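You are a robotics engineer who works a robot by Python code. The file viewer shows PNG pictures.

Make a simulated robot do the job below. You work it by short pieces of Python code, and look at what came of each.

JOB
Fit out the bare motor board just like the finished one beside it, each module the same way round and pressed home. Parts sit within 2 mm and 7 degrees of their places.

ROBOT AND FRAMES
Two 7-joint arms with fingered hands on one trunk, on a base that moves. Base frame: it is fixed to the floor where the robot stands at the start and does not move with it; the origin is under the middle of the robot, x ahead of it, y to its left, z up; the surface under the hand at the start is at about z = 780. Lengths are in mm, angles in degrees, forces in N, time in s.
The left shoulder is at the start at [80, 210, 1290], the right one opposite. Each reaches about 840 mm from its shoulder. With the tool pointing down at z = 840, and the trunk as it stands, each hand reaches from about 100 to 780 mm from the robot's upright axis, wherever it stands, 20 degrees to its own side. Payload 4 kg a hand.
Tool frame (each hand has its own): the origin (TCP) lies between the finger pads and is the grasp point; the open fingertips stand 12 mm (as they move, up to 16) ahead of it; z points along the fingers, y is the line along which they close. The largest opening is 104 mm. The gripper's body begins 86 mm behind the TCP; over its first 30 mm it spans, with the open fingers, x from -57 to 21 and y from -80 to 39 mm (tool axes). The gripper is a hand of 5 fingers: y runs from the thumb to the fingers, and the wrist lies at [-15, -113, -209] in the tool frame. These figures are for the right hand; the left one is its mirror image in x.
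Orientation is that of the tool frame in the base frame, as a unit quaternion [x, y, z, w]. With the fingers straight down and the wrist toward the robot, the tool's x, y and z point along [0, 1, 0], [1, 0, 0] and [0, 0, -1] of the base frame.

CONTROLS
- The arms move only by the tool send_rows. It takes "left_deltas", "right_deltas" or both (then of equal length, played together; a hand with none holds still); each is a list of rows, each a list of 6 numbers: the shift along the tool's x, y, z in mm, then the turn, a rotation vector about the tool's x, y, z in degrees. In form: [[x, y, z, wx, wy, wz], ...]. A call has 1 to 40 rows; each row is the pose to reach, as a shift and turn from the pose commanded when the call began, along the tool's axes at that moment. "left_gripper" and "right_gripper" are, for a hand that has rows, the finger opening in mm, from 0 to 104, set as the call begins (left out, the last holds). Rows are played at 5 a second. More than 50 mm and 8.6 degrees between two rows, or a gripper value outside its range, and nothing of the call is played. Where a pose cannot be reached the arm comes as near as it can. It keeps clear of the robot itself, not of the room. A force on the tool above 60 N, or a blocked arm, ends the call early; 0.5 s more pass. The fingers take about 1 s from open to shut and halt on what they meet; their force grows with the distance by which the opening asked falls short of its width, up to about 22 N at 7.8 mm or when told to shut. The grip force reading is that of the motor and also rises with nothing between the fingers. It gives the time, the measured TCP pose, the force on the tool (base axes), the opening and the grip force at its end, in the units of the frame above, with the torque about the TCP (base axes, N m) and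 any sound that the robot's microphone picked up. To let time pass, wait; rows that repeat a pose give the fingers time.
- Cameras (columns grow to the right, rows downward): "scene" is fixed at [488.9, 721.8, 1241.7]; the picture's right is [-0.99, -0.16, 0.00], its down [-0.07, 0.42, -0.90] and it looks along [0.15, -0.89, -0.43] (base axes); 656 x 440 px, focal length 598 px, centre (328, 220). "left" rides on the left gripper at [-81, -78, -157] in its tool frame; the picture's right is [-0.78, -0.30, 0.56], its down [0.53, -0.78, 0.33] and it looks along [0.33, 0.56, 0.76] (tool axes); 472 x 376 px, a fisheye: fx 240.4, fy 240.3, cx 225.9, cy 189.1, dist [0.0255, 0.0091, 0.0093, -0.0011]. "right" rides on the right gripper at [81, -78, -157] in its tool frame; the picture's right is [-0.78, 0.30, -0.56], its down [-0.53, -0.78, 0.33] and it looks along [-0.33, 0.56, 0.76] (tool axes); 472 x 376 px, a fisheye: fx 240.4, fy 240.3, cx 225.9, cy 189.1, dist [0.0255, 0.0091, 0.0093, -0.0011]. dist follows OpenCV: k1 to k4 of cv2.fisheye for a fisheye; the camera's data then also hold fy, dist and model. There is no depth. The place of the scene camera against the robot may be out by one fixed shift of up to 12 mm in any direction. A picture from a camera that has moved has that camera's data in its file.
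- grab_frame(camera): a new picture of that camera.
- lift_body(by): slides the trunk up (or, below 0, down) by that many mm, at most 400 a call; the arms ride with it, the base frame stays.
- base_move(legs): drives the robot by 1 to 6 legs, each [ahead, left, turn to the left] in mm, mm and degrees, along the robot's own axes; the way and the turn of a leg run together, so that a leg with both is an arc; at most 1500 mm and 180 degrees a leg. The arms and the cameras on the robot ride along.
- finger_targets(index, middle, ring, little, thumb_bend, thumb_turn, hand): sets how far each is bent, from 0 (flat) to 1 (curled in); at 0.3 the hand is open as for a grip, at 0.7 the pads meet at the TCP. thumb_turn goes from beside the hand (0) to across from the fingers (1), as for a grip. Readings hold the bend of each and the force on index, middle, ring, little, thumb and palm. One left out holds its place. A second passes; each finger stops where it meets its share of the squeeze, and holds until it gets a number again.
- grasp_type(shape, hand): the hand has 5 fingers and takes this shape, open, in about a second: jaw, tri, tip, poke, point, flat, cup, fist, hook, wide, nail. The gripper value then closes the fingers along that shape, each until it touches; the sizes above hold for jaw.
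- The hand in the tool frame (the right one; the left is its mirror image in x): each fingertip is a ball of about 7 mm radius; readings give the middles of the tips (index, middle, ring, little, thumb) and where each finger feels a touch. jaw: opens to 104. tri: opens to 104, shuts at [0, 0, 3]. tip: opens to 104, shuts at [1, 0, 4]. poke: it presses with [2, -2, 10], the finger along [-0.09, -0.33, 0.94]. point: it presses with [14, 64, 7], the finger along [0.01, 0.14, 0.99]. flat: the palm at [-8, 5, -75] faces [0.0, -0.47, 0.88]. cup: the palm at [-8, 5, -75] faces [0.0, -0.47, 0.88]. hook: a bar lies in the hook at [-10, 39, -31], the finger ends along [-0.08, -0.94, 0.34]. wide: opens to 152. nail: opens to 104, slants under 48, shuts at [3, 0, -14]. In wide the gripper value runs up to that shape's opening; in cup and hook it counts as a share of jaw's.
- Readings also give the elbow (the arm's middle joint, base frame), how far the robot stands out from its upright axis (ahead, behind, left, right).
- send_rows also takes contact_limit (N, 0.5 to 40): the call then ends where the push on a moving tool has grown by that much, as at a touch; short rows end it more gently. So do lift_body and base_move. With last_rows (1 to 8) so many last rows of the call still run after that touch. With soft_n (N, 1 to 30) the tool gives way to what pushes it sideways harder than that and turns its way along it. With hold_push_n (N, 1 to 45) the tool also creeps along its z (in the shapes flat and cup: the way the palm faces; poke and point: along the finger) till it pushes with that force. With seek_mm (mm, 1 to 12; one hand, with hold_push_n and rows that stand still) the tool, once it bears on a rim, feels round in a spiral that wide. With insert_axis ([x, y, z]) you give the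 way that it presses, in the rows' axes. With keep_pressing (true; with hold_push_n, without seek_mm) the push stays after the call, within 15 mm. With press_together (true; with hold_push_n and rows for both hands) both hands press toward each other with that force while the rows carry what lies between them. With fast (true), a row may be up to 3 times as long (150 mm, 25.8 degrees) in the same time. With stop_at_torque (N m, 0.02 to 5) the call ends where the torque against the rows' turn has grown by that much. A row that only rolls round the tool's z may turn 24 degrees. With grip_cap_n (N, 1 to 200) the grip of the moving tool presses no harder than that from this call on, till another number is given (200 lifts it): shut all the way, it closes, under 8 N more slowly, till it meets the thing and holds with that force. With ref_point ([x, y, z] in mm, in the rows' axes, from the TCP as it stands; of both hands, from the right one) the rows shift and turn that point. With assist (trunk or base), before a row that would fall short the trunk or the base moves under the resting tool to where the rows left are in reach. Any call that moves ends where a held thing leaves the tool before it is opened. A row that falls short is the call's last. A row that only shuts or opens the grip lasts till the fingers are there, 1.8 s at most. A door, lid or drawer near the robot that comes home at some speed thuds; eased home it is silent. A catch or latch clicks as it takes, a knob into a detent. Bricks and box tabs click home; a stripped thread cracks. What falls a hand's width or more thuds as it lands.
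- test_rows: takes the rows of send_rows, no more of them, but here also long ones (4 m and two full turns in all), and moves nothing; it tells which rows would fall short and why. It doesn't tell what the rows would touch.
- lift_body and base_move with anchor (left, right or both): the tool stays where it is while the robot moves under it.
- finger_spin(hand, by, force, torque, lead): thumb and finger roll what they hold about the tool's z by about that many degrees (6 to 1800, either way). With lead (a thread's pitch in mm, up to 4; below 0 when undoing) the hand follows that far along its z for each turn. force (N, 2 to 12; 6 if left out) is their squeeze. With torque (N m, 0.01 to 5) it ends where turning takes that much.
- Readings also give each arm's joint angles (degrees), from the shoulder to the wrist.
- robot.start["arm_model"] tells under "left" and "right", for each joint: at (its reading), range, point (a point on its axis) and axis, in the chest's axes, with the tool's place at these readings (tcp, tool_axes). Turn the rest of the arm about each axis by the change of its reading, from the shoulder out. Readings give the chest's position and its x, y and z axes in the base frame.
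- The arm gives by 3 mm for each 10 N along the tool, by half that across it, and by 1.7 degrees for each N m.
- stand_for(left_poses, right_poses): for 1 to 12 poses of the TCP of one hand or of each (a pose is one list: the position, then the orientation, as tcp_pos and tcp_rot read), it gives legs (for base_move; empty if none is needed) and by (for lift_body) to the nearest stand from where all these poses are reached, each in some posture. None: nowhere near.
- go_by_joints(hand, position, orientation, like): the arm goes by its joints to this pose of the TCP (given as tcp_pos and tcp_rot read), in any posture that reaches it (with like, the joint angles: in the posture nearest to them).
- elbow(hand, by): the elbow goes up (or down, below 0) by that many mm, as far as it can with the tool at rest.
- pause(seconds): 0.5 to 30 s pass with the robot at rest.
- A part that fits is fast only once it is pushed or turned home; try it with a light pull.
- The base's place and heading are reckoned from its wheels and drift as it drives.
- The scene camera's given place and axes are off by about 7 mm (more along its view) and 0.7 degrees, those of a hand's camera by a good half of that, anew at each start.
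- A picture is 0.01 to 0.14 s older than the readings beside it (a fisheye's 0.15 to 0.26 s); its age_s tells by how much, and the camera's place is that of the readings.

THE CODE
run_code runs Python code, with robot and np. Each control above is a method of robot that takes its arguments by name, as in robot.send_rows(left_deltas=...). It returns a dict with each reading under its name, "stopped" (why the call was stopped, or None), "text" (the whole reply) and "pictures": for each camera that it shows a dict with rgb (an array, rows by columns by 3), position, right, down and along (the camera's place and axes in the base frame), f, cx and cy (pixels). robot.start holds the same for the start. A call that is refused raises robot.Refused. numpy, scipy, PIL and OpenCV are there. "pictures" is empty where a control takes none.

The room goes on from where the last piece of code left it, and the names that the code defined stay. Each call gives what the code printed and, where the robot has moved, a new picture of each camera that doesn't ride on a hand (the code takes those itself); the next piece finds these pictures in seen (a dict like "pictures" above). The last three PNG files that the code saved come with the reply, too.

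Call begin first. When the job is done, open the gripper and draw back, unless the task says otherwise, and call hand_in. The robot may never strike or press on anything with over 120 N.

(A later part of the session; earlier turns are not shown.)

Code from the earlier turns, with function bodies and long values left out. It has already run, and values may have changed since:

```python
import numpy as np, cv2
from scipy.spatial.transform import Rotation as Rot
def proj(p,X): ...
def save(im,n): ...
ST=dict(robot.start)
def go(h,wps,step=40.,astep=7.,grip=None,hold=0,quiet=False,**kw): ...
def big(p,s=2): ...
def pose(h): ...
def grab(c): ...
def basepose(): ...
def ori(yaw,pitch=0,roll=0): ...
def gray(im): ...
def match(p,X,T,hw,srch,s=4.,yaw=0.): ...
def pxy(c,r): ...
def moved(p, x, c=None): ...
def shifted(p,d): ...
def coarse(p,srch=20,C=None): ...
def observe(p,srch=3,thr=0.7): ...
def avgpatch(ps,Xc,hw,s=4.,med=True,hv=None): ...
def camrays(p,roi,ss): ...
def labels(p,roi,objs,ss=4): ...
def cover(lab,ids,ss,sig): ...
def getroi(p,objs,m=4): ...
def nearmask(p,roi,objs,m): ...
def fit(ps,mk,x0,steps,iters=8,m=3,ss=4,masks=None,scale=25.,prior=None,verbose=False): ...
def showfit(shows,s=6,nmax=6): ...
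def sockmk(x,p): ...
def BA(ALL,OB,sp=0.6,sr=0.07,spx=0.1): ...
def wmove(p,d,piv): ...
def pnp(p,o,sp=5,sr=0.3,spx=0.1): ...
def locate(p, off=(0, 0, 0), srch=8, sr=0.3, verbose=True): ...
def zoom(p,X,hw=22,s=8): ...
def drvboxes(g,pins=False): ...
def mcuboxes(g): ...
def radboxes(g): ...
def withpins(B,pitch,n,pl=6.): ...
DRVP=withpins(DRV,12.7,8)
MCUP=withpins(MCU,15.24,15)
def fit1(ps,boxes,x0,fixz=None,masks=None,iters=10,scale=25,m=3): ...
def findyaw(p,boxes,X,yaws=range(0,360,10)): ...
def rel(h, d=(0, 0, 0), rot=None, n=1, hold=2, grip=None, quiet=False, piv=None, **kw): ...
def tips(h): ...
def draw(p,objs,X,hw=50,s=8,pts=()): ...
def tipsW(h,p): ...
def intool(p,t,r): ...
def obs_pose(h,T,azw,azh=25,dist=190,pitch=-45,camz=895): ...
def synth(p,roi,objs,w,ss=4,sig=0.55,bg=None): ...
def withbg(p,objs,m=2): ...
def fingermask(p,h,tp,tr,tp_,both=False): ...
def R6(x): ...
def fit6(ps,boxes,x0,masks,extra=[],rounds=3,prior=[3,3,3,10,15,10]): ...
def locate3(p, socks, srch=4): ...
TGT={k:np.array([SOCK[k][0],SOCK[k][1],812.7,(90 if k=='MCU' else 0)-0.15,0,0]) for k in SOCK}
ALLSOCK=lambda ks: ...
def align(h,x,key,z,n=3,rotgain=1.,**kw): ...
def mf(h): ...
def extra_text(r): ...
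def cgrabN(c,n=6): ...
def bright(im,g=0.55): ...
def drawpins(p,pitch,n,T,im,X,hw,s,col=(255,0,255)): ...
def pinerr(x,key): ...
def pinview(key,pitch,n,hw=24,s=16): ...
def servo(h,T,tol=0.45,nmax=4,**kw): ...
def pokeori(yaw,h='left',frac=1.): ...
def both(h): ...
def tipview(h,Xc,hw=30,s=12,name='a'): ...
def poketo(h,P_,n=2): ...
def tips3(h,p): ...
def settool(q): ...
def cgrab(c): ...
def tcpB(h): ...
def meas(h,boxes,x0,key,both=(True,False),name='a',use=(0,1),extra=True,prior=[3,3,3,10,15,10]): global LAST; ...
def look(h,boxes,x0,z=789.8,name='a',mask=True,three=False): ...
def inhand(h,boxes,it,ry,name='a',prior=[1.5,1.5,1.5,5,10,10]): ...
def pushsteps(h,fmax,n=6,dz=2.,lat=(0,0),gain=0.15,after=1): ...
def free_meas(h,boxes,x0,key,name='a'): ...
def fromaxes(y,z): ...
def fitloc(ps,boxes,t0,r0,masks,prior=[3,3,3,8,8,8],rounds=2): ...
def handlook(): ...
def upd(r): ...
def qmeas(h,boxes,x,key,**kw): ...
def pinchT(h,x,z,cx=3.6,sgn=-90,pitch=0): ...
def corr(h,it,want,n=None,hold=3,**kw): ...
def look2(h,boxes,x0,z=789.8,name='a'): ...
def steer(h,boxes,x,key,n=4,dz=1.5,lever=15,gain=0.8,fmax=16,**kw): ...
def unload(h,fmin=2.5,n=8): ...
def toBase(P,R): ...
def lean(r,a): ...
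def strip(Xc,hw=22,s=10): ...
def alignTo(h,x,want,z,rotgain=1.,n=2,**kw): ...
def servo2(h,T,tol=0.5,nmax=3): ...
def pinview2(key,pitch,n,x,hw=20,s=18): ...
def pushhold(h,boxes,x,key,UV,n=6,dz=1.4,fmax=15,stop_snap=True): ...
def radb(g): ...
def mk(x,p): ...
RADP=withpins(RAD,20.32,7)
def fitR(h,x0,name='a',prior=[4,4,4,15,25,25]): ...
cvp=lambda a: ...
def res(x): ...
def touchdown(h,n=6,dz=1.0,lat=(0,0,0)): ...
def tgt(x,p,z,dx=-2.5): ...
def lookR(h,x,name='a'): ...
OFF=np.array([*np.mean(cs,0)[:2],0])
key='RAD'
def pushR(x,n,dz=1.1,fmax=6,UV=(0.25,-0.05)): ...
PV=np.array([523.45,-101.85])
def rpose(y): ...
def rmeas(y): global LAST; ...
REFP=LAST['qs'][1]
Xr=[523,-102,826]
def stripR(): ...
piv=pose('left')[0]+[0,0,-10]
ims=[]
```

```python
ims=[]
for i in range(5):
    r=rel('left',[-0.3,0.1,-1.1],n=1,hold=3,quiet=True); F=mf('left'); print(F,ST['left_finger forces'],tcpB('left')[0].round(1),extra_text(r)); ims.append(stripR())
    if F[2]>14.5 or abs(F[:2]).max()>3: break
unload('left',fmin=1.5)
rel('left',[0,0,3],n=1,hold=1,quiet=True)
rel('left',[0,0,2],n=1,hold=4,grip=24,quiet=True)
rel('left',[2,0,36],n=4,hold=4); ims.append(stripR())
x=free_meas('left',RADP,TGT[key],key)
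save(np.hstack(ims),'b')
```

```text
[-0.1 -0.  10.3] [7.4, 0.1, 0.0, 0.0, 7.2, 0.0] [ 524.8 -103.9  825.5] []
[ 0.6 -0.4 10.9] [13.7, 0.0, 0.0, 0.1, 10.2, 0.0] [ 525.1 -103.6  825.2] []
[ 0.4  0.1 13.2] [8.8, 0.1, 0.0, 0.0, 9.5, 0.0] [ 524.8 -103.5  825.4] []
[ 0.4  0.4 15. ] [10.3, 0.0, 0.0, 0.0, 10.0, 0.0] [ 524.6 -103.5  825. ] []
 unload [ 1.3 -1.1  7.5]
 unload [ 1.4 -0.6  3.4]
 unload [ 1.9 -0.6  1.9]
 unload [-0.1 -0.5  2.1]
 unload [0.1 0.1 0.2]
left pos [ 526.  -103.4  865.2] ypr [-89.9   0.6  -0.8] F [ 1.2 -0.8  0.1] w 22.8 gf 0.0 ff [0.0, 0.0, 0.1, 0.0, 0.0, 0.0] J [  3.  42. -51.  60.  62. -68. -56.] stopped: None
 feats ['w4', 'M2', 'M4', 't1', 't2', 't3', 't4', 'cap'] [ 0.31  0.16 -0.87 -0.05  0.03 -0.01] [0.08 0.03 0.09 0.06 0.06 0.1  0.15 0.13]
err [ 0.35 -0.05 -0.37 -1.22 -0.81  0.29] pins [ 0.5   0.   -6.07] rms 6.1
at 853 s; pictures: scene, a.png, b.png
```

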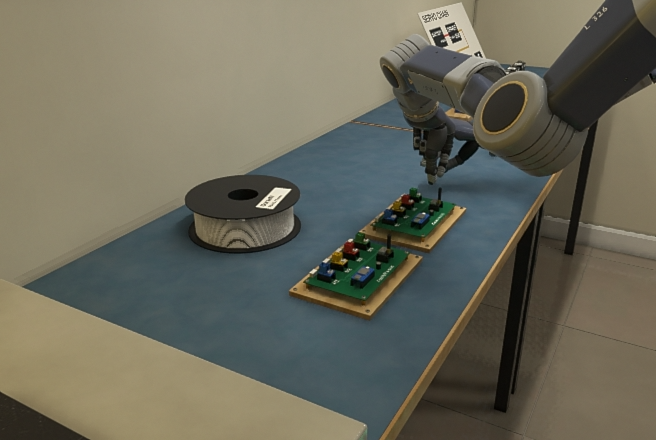

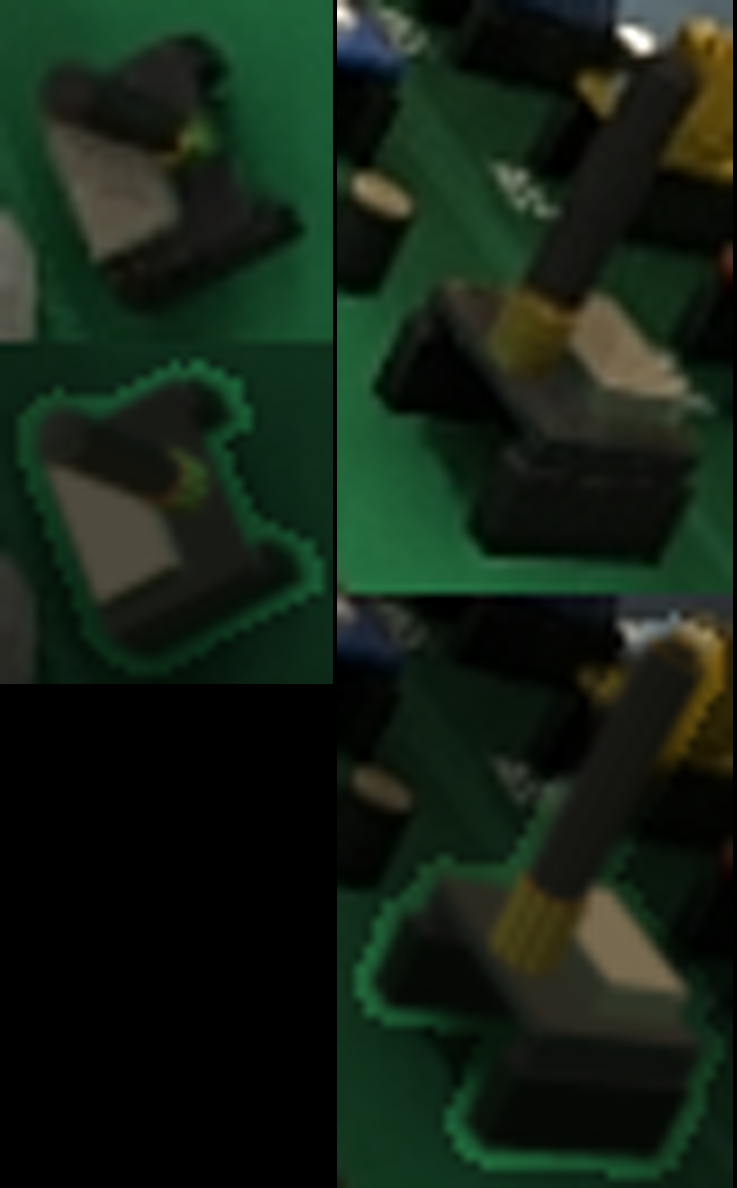

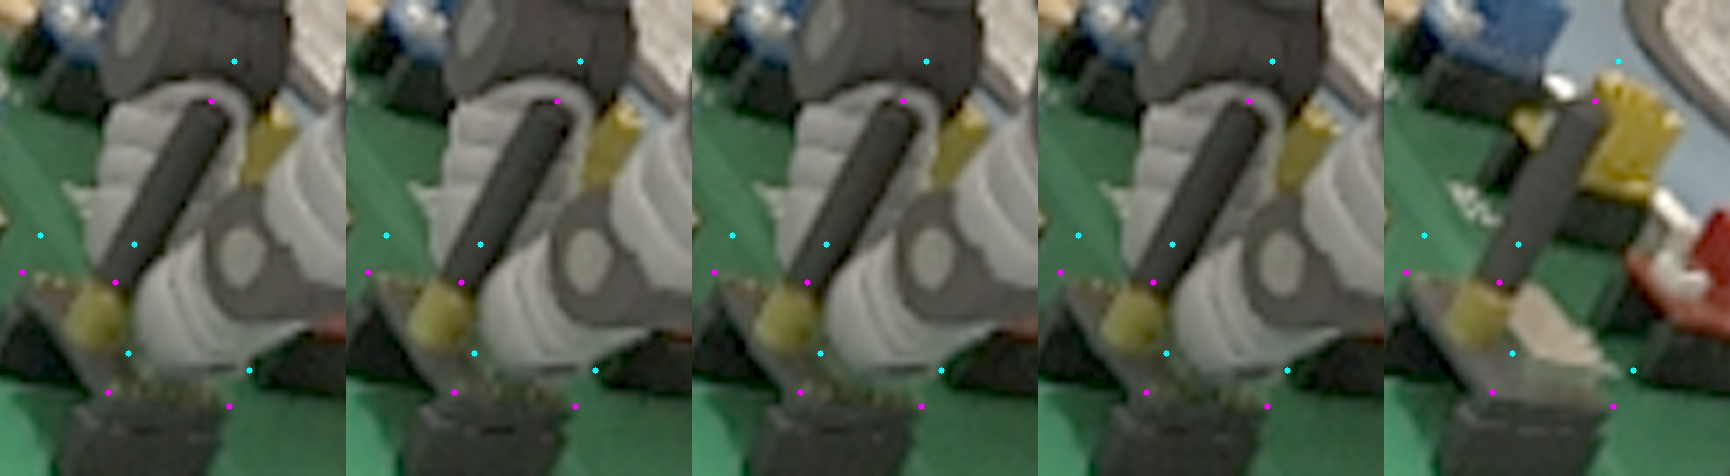

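```python
go('right',[(pose('right')[0]+[0,-80,70],None),([520,-420,960],ori(0,-15))],grip=60)
go('left',[(pose('left')[0]+[0,0,25],None)],hold=0,quiet=True)
VA=[];VB=[]
for P_,R_ in(([590,-75,890],ori(-90)),([585,-5,885],ori(-45,-8))):
    go('left',[(P_,R_)],hold=4,quiet=True); VA.append(locate(cgrab('left'),off=OFF,sr=0.07))
for P_,R_ in(([585,215,885],ori(-45,-8)),([590,145,890],ori(-90))):
    go('left',[(P_,R_)],hold=4,quiet=True); VB.append(locate(shifted(cgrab('left'),[0,-220,0]),off=OFF,sr=0.3))
VB=VB[::-1]
for k,B in(('M1',DRVP),('M2',DRVP),('M3',DRVP),('M4',DRVP),('MCU',MCUP),('RAD',RADP)):
    a=fit6(VA,B,TGT[k],None,extra=ALLSOCK([k])); b=fit6(VB,B,TGT[k],None,extra=ALLSOCK([k]))
    print(k,'new',(a[0]-TGT[k]).round(2),round(a[2],1),'| ref',(b[0]-TGT[k]).round(2),round(b[2],1),'| diff',(a[0]-b[0]).round(2))
save(np.hstack([bright(zoom(q,[548,-62,812],100,4),.7) for q in(VA[0],VB[0])]),'a')
save(np.hstack([bright(zoom(q,[548,-62,812],100,4),.7) for q in(VA[1],VB[1])]),'b')
```

```text
right pos [ 522.2 -421.1  961.8] ypr [  0.2 -14.7   0. ] F [-0.2  0.  -0.2] w 58.6 gf 0.0 ff [0.0, 0.0, 0.0, 0.1, 0.1, 0.1] J [ -82.  -24.  109.  104. -138.   61.  158.] stopped: None
locate n 13 corr [ 0.5   0.3  -0.52  0.01 -0.    0.03] err 0.1 0.21
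locate n 13 corr [ 0.54 -2.13  0.58 -0.01  0.11  0.13] err 0.07 0.18
locate n 13 corr [ 0.13  0.57  0.89 -0.03  0.14 -0.04] err 0.07 0.15
locate n 13 corr [ 0.22 -1.07  0.78 -0.02 -0.1  -0.06] err 0.08 0.17
M1 new [-0.96  0.29  1.46 -0.6   3.12  3.57] 9.3 | ref [-0.78  0.32  2.47  0.47 -1.16  2.09] 8.3 | diff [-0.18 -0.04 -1.01 -1.07  4.28  1.47]
M2 new [-0.49 -0.06  1.85  0.2   1.34  2.48] 10.1 | ref [-0.74  0.29  2.02 -0.22  0.1  -0.37] 9.6 | diff [ 0.25 -0.35 -0.17  0.41  1.24  2.85]
M3 new [-0.82  0.34  1.59 -1.44  1.45 -1.69] 8.8 | ref [-0.36  0.19  1.49 -0.43 -1.68 -1.61] 8.0 | diff [-0.46  0.15  0.1  -1.02  3.13 -0.08]
M4 new [-0.07  0.5   1.25 -0.49 -2.75  1.65] 9.3 | ref [ 0.5   0.    1.44 -0.03 -4.42  0.15] 9.2 | diff [-0.56  0.5  -0.2  -0.46  1.67  1.5 ]
MCU new [-0.13  0.07 -0.47  0.09  0.19  0.24] 6.3 | ref [-0.1   0.05  0.06  0.03  0.33  0.4 ] 5.7 | diff [-0.03  0.02 -0.53  0.06 -0.13 -0.16]
RAD new [ 0.55 -0.13 -0.71  0.24 -1.26  0.67] 5.4 | ref [ 0.44  0.21  0.37  1.7  -1.1   0.17] 5.4 | diff [ 0.11 -0.34 -1.08 -1.46 -0.16  0.49]
at 867 s; pictures: scene, a.png, b.png
```

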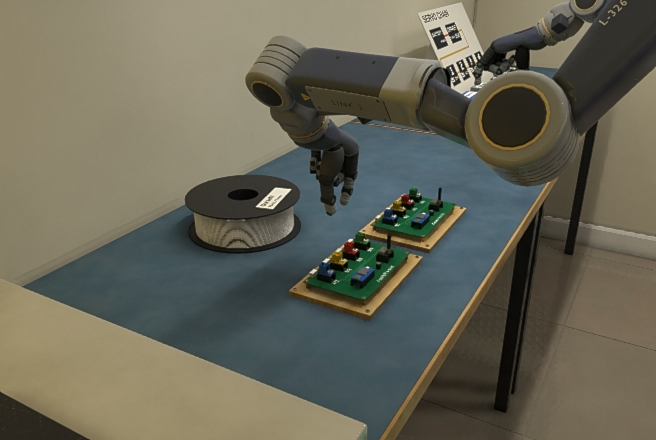

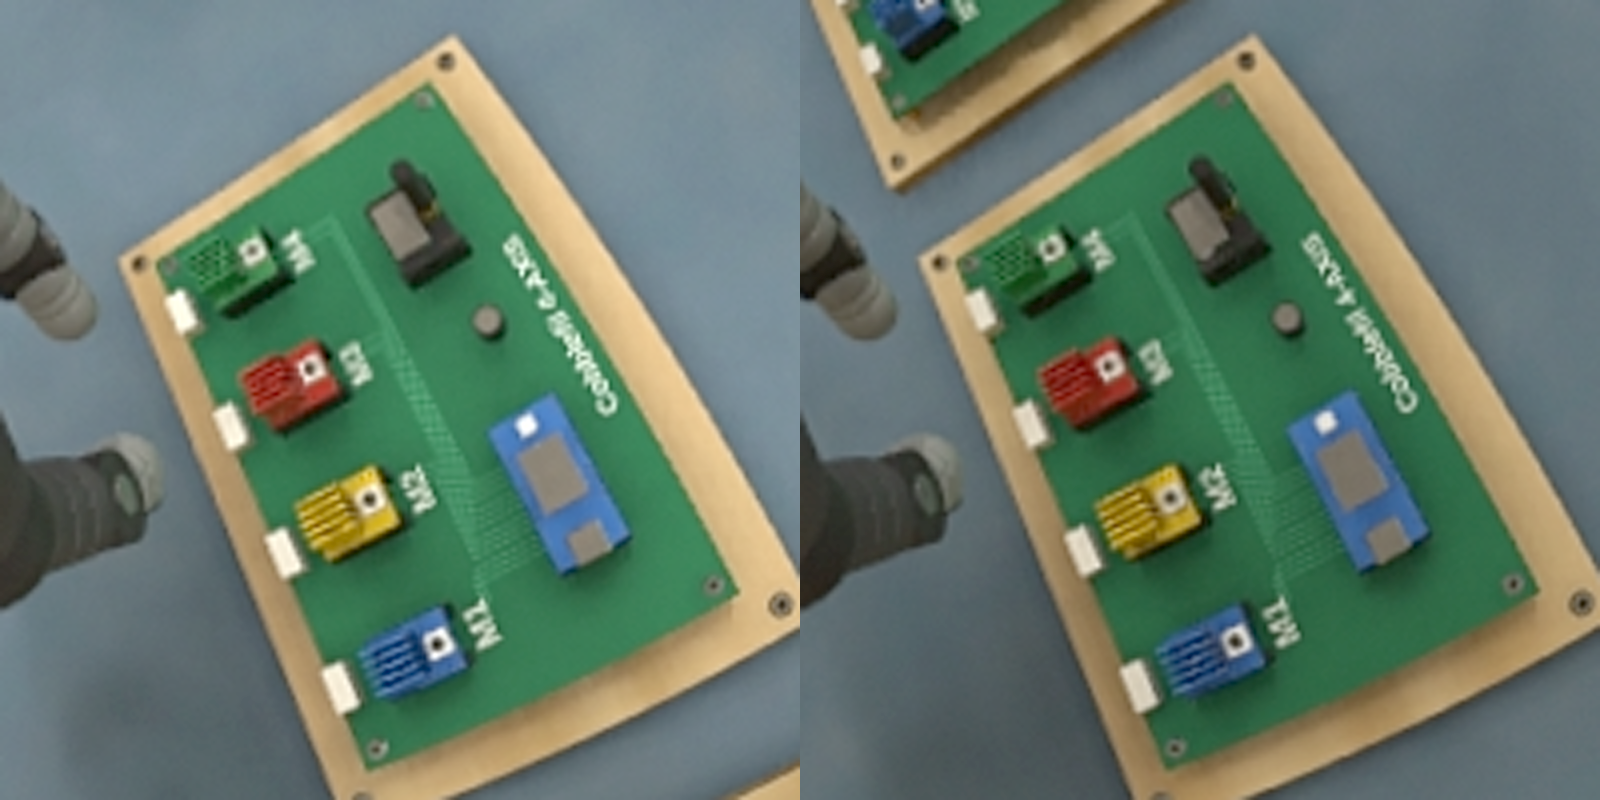

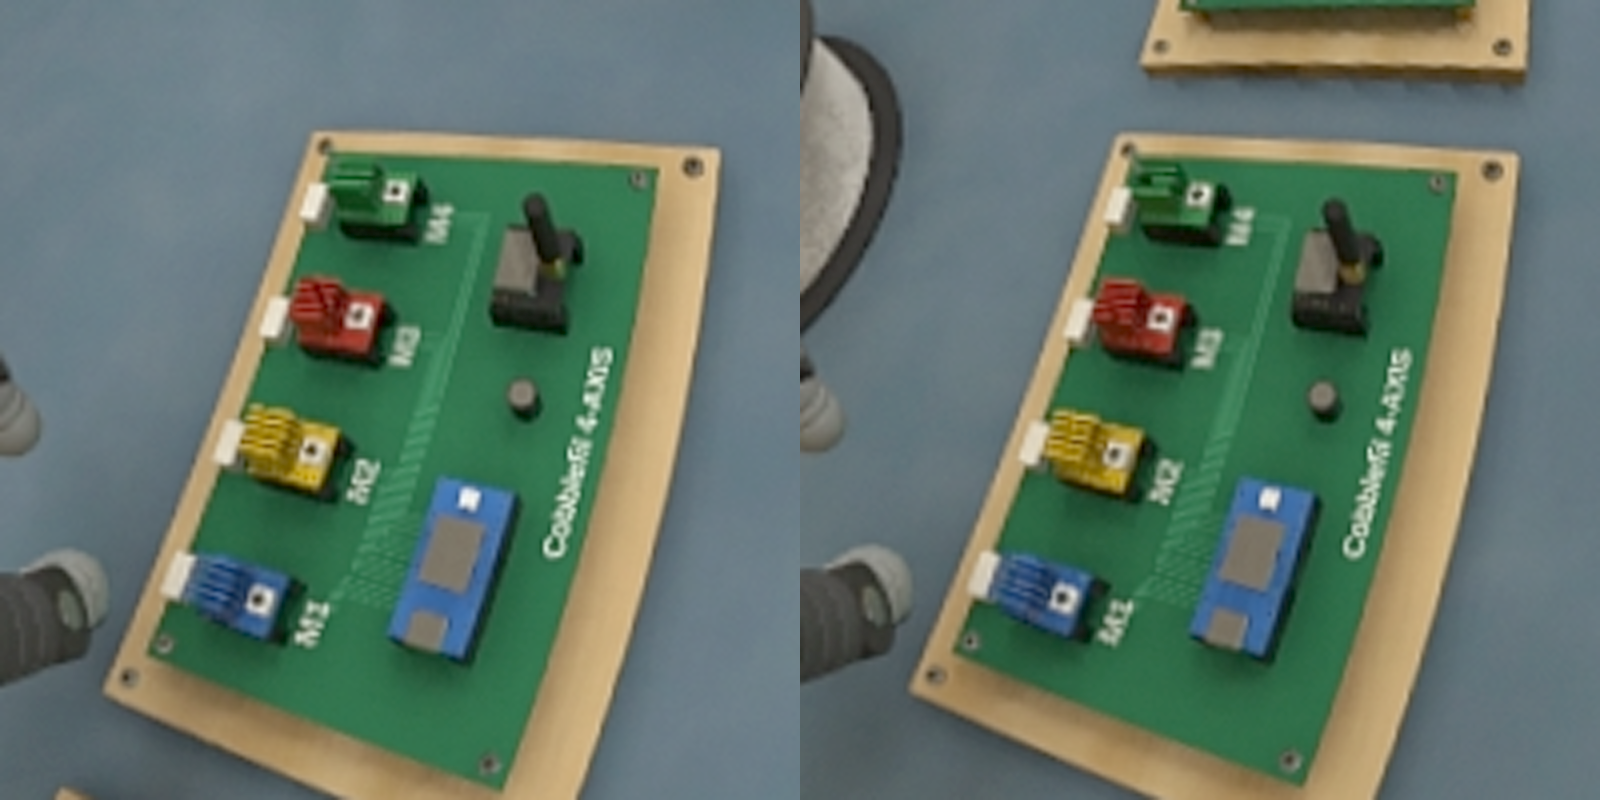

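```python
go('left',[(pose('left')[0]+[0,0,70],None),([470,230,1000],ori(-20,-10))],grip=80,hold=2)
go('right',[([480,-400,1000],ori(10,-10))],grip=80,hold=4)
pr=cgrab('right'); pl=cgrab('left')
im=big(pr); u=proj(pr,[534,-515,793])*2; cv2.circle(im,tuple(np.round(u).astype(int).tolist()),22,(255,255,0),1)
ps=grab('scene'); ims=big(ps); u=proj(ps,[534,-515,793])*2; cv2.circle(ims,tuple(np.round(u).astype(int).tolist()),22,(255,255,0),1)
save(np.hstack([big(pl),im]),'a'); save(ims,'b')
```

```text
left pos [ 470.7  229.8 1000.1] ypr [-19.8  -9.8  -0.1] F [-0.2  0.  -0.3] w 81.7 gf 0.0 ff [0.0, 0.1, 0.1, 0.1, 0.0, 0.0] J [ 62.   6. -35. 122.  35. -89. -34.] stopped: None
right pos [ 477.6 -398.7  999. ] ypr [  9.9 -10.2   0.1] F [0.5 0.2 0.3] w 78.2 gf 0.1 ff [0.2, 0.1, 0.0, 0.1, 0.1, 0.0] J [ -79.  -29.  110.  111. -128.   75.  156.] stopped: None
at 872 s; pictures: scene, a.png, b.png
```

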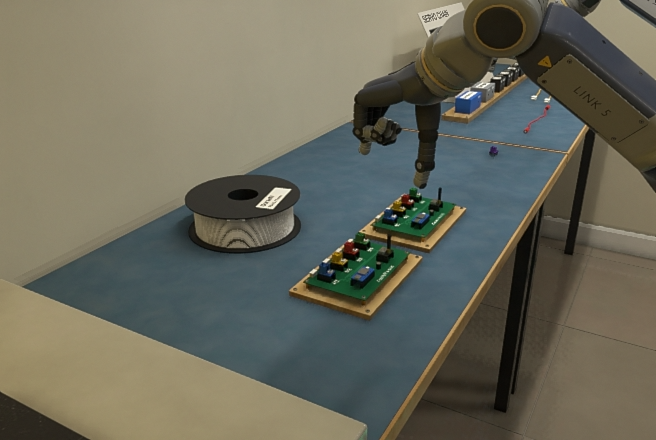

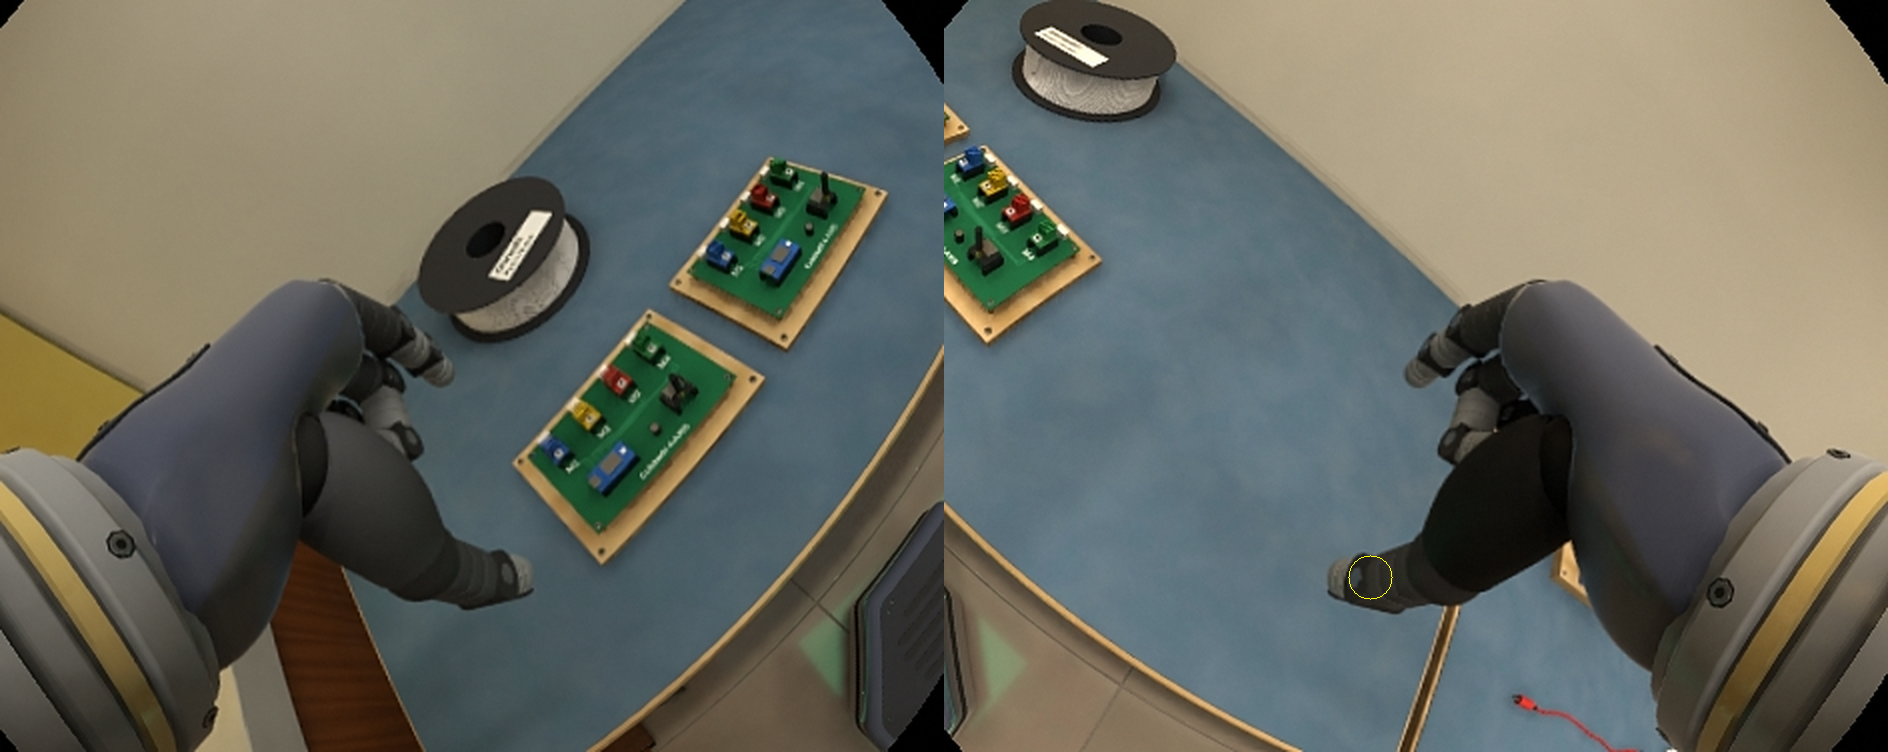

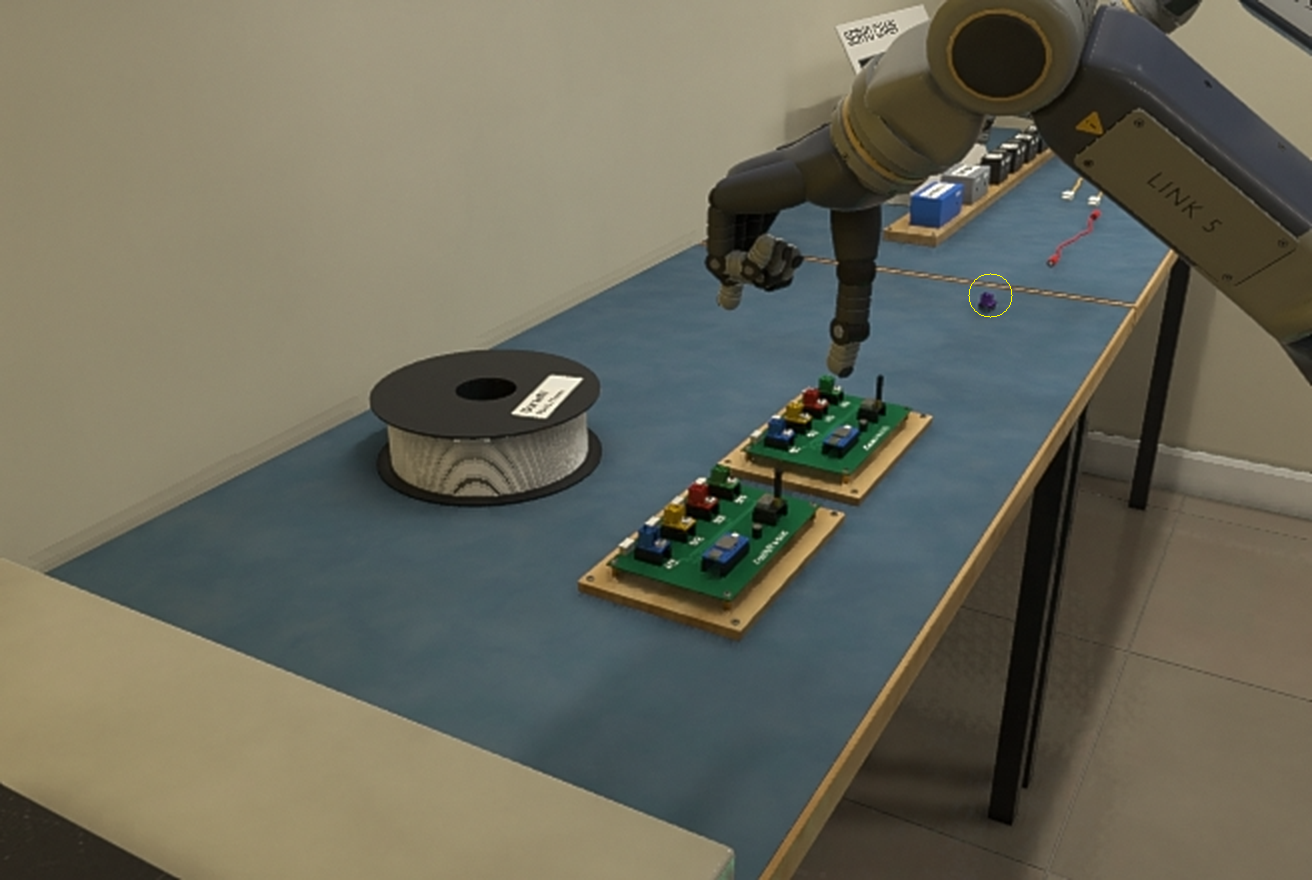

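Request:
hand_in()

```text
Handed in.
```

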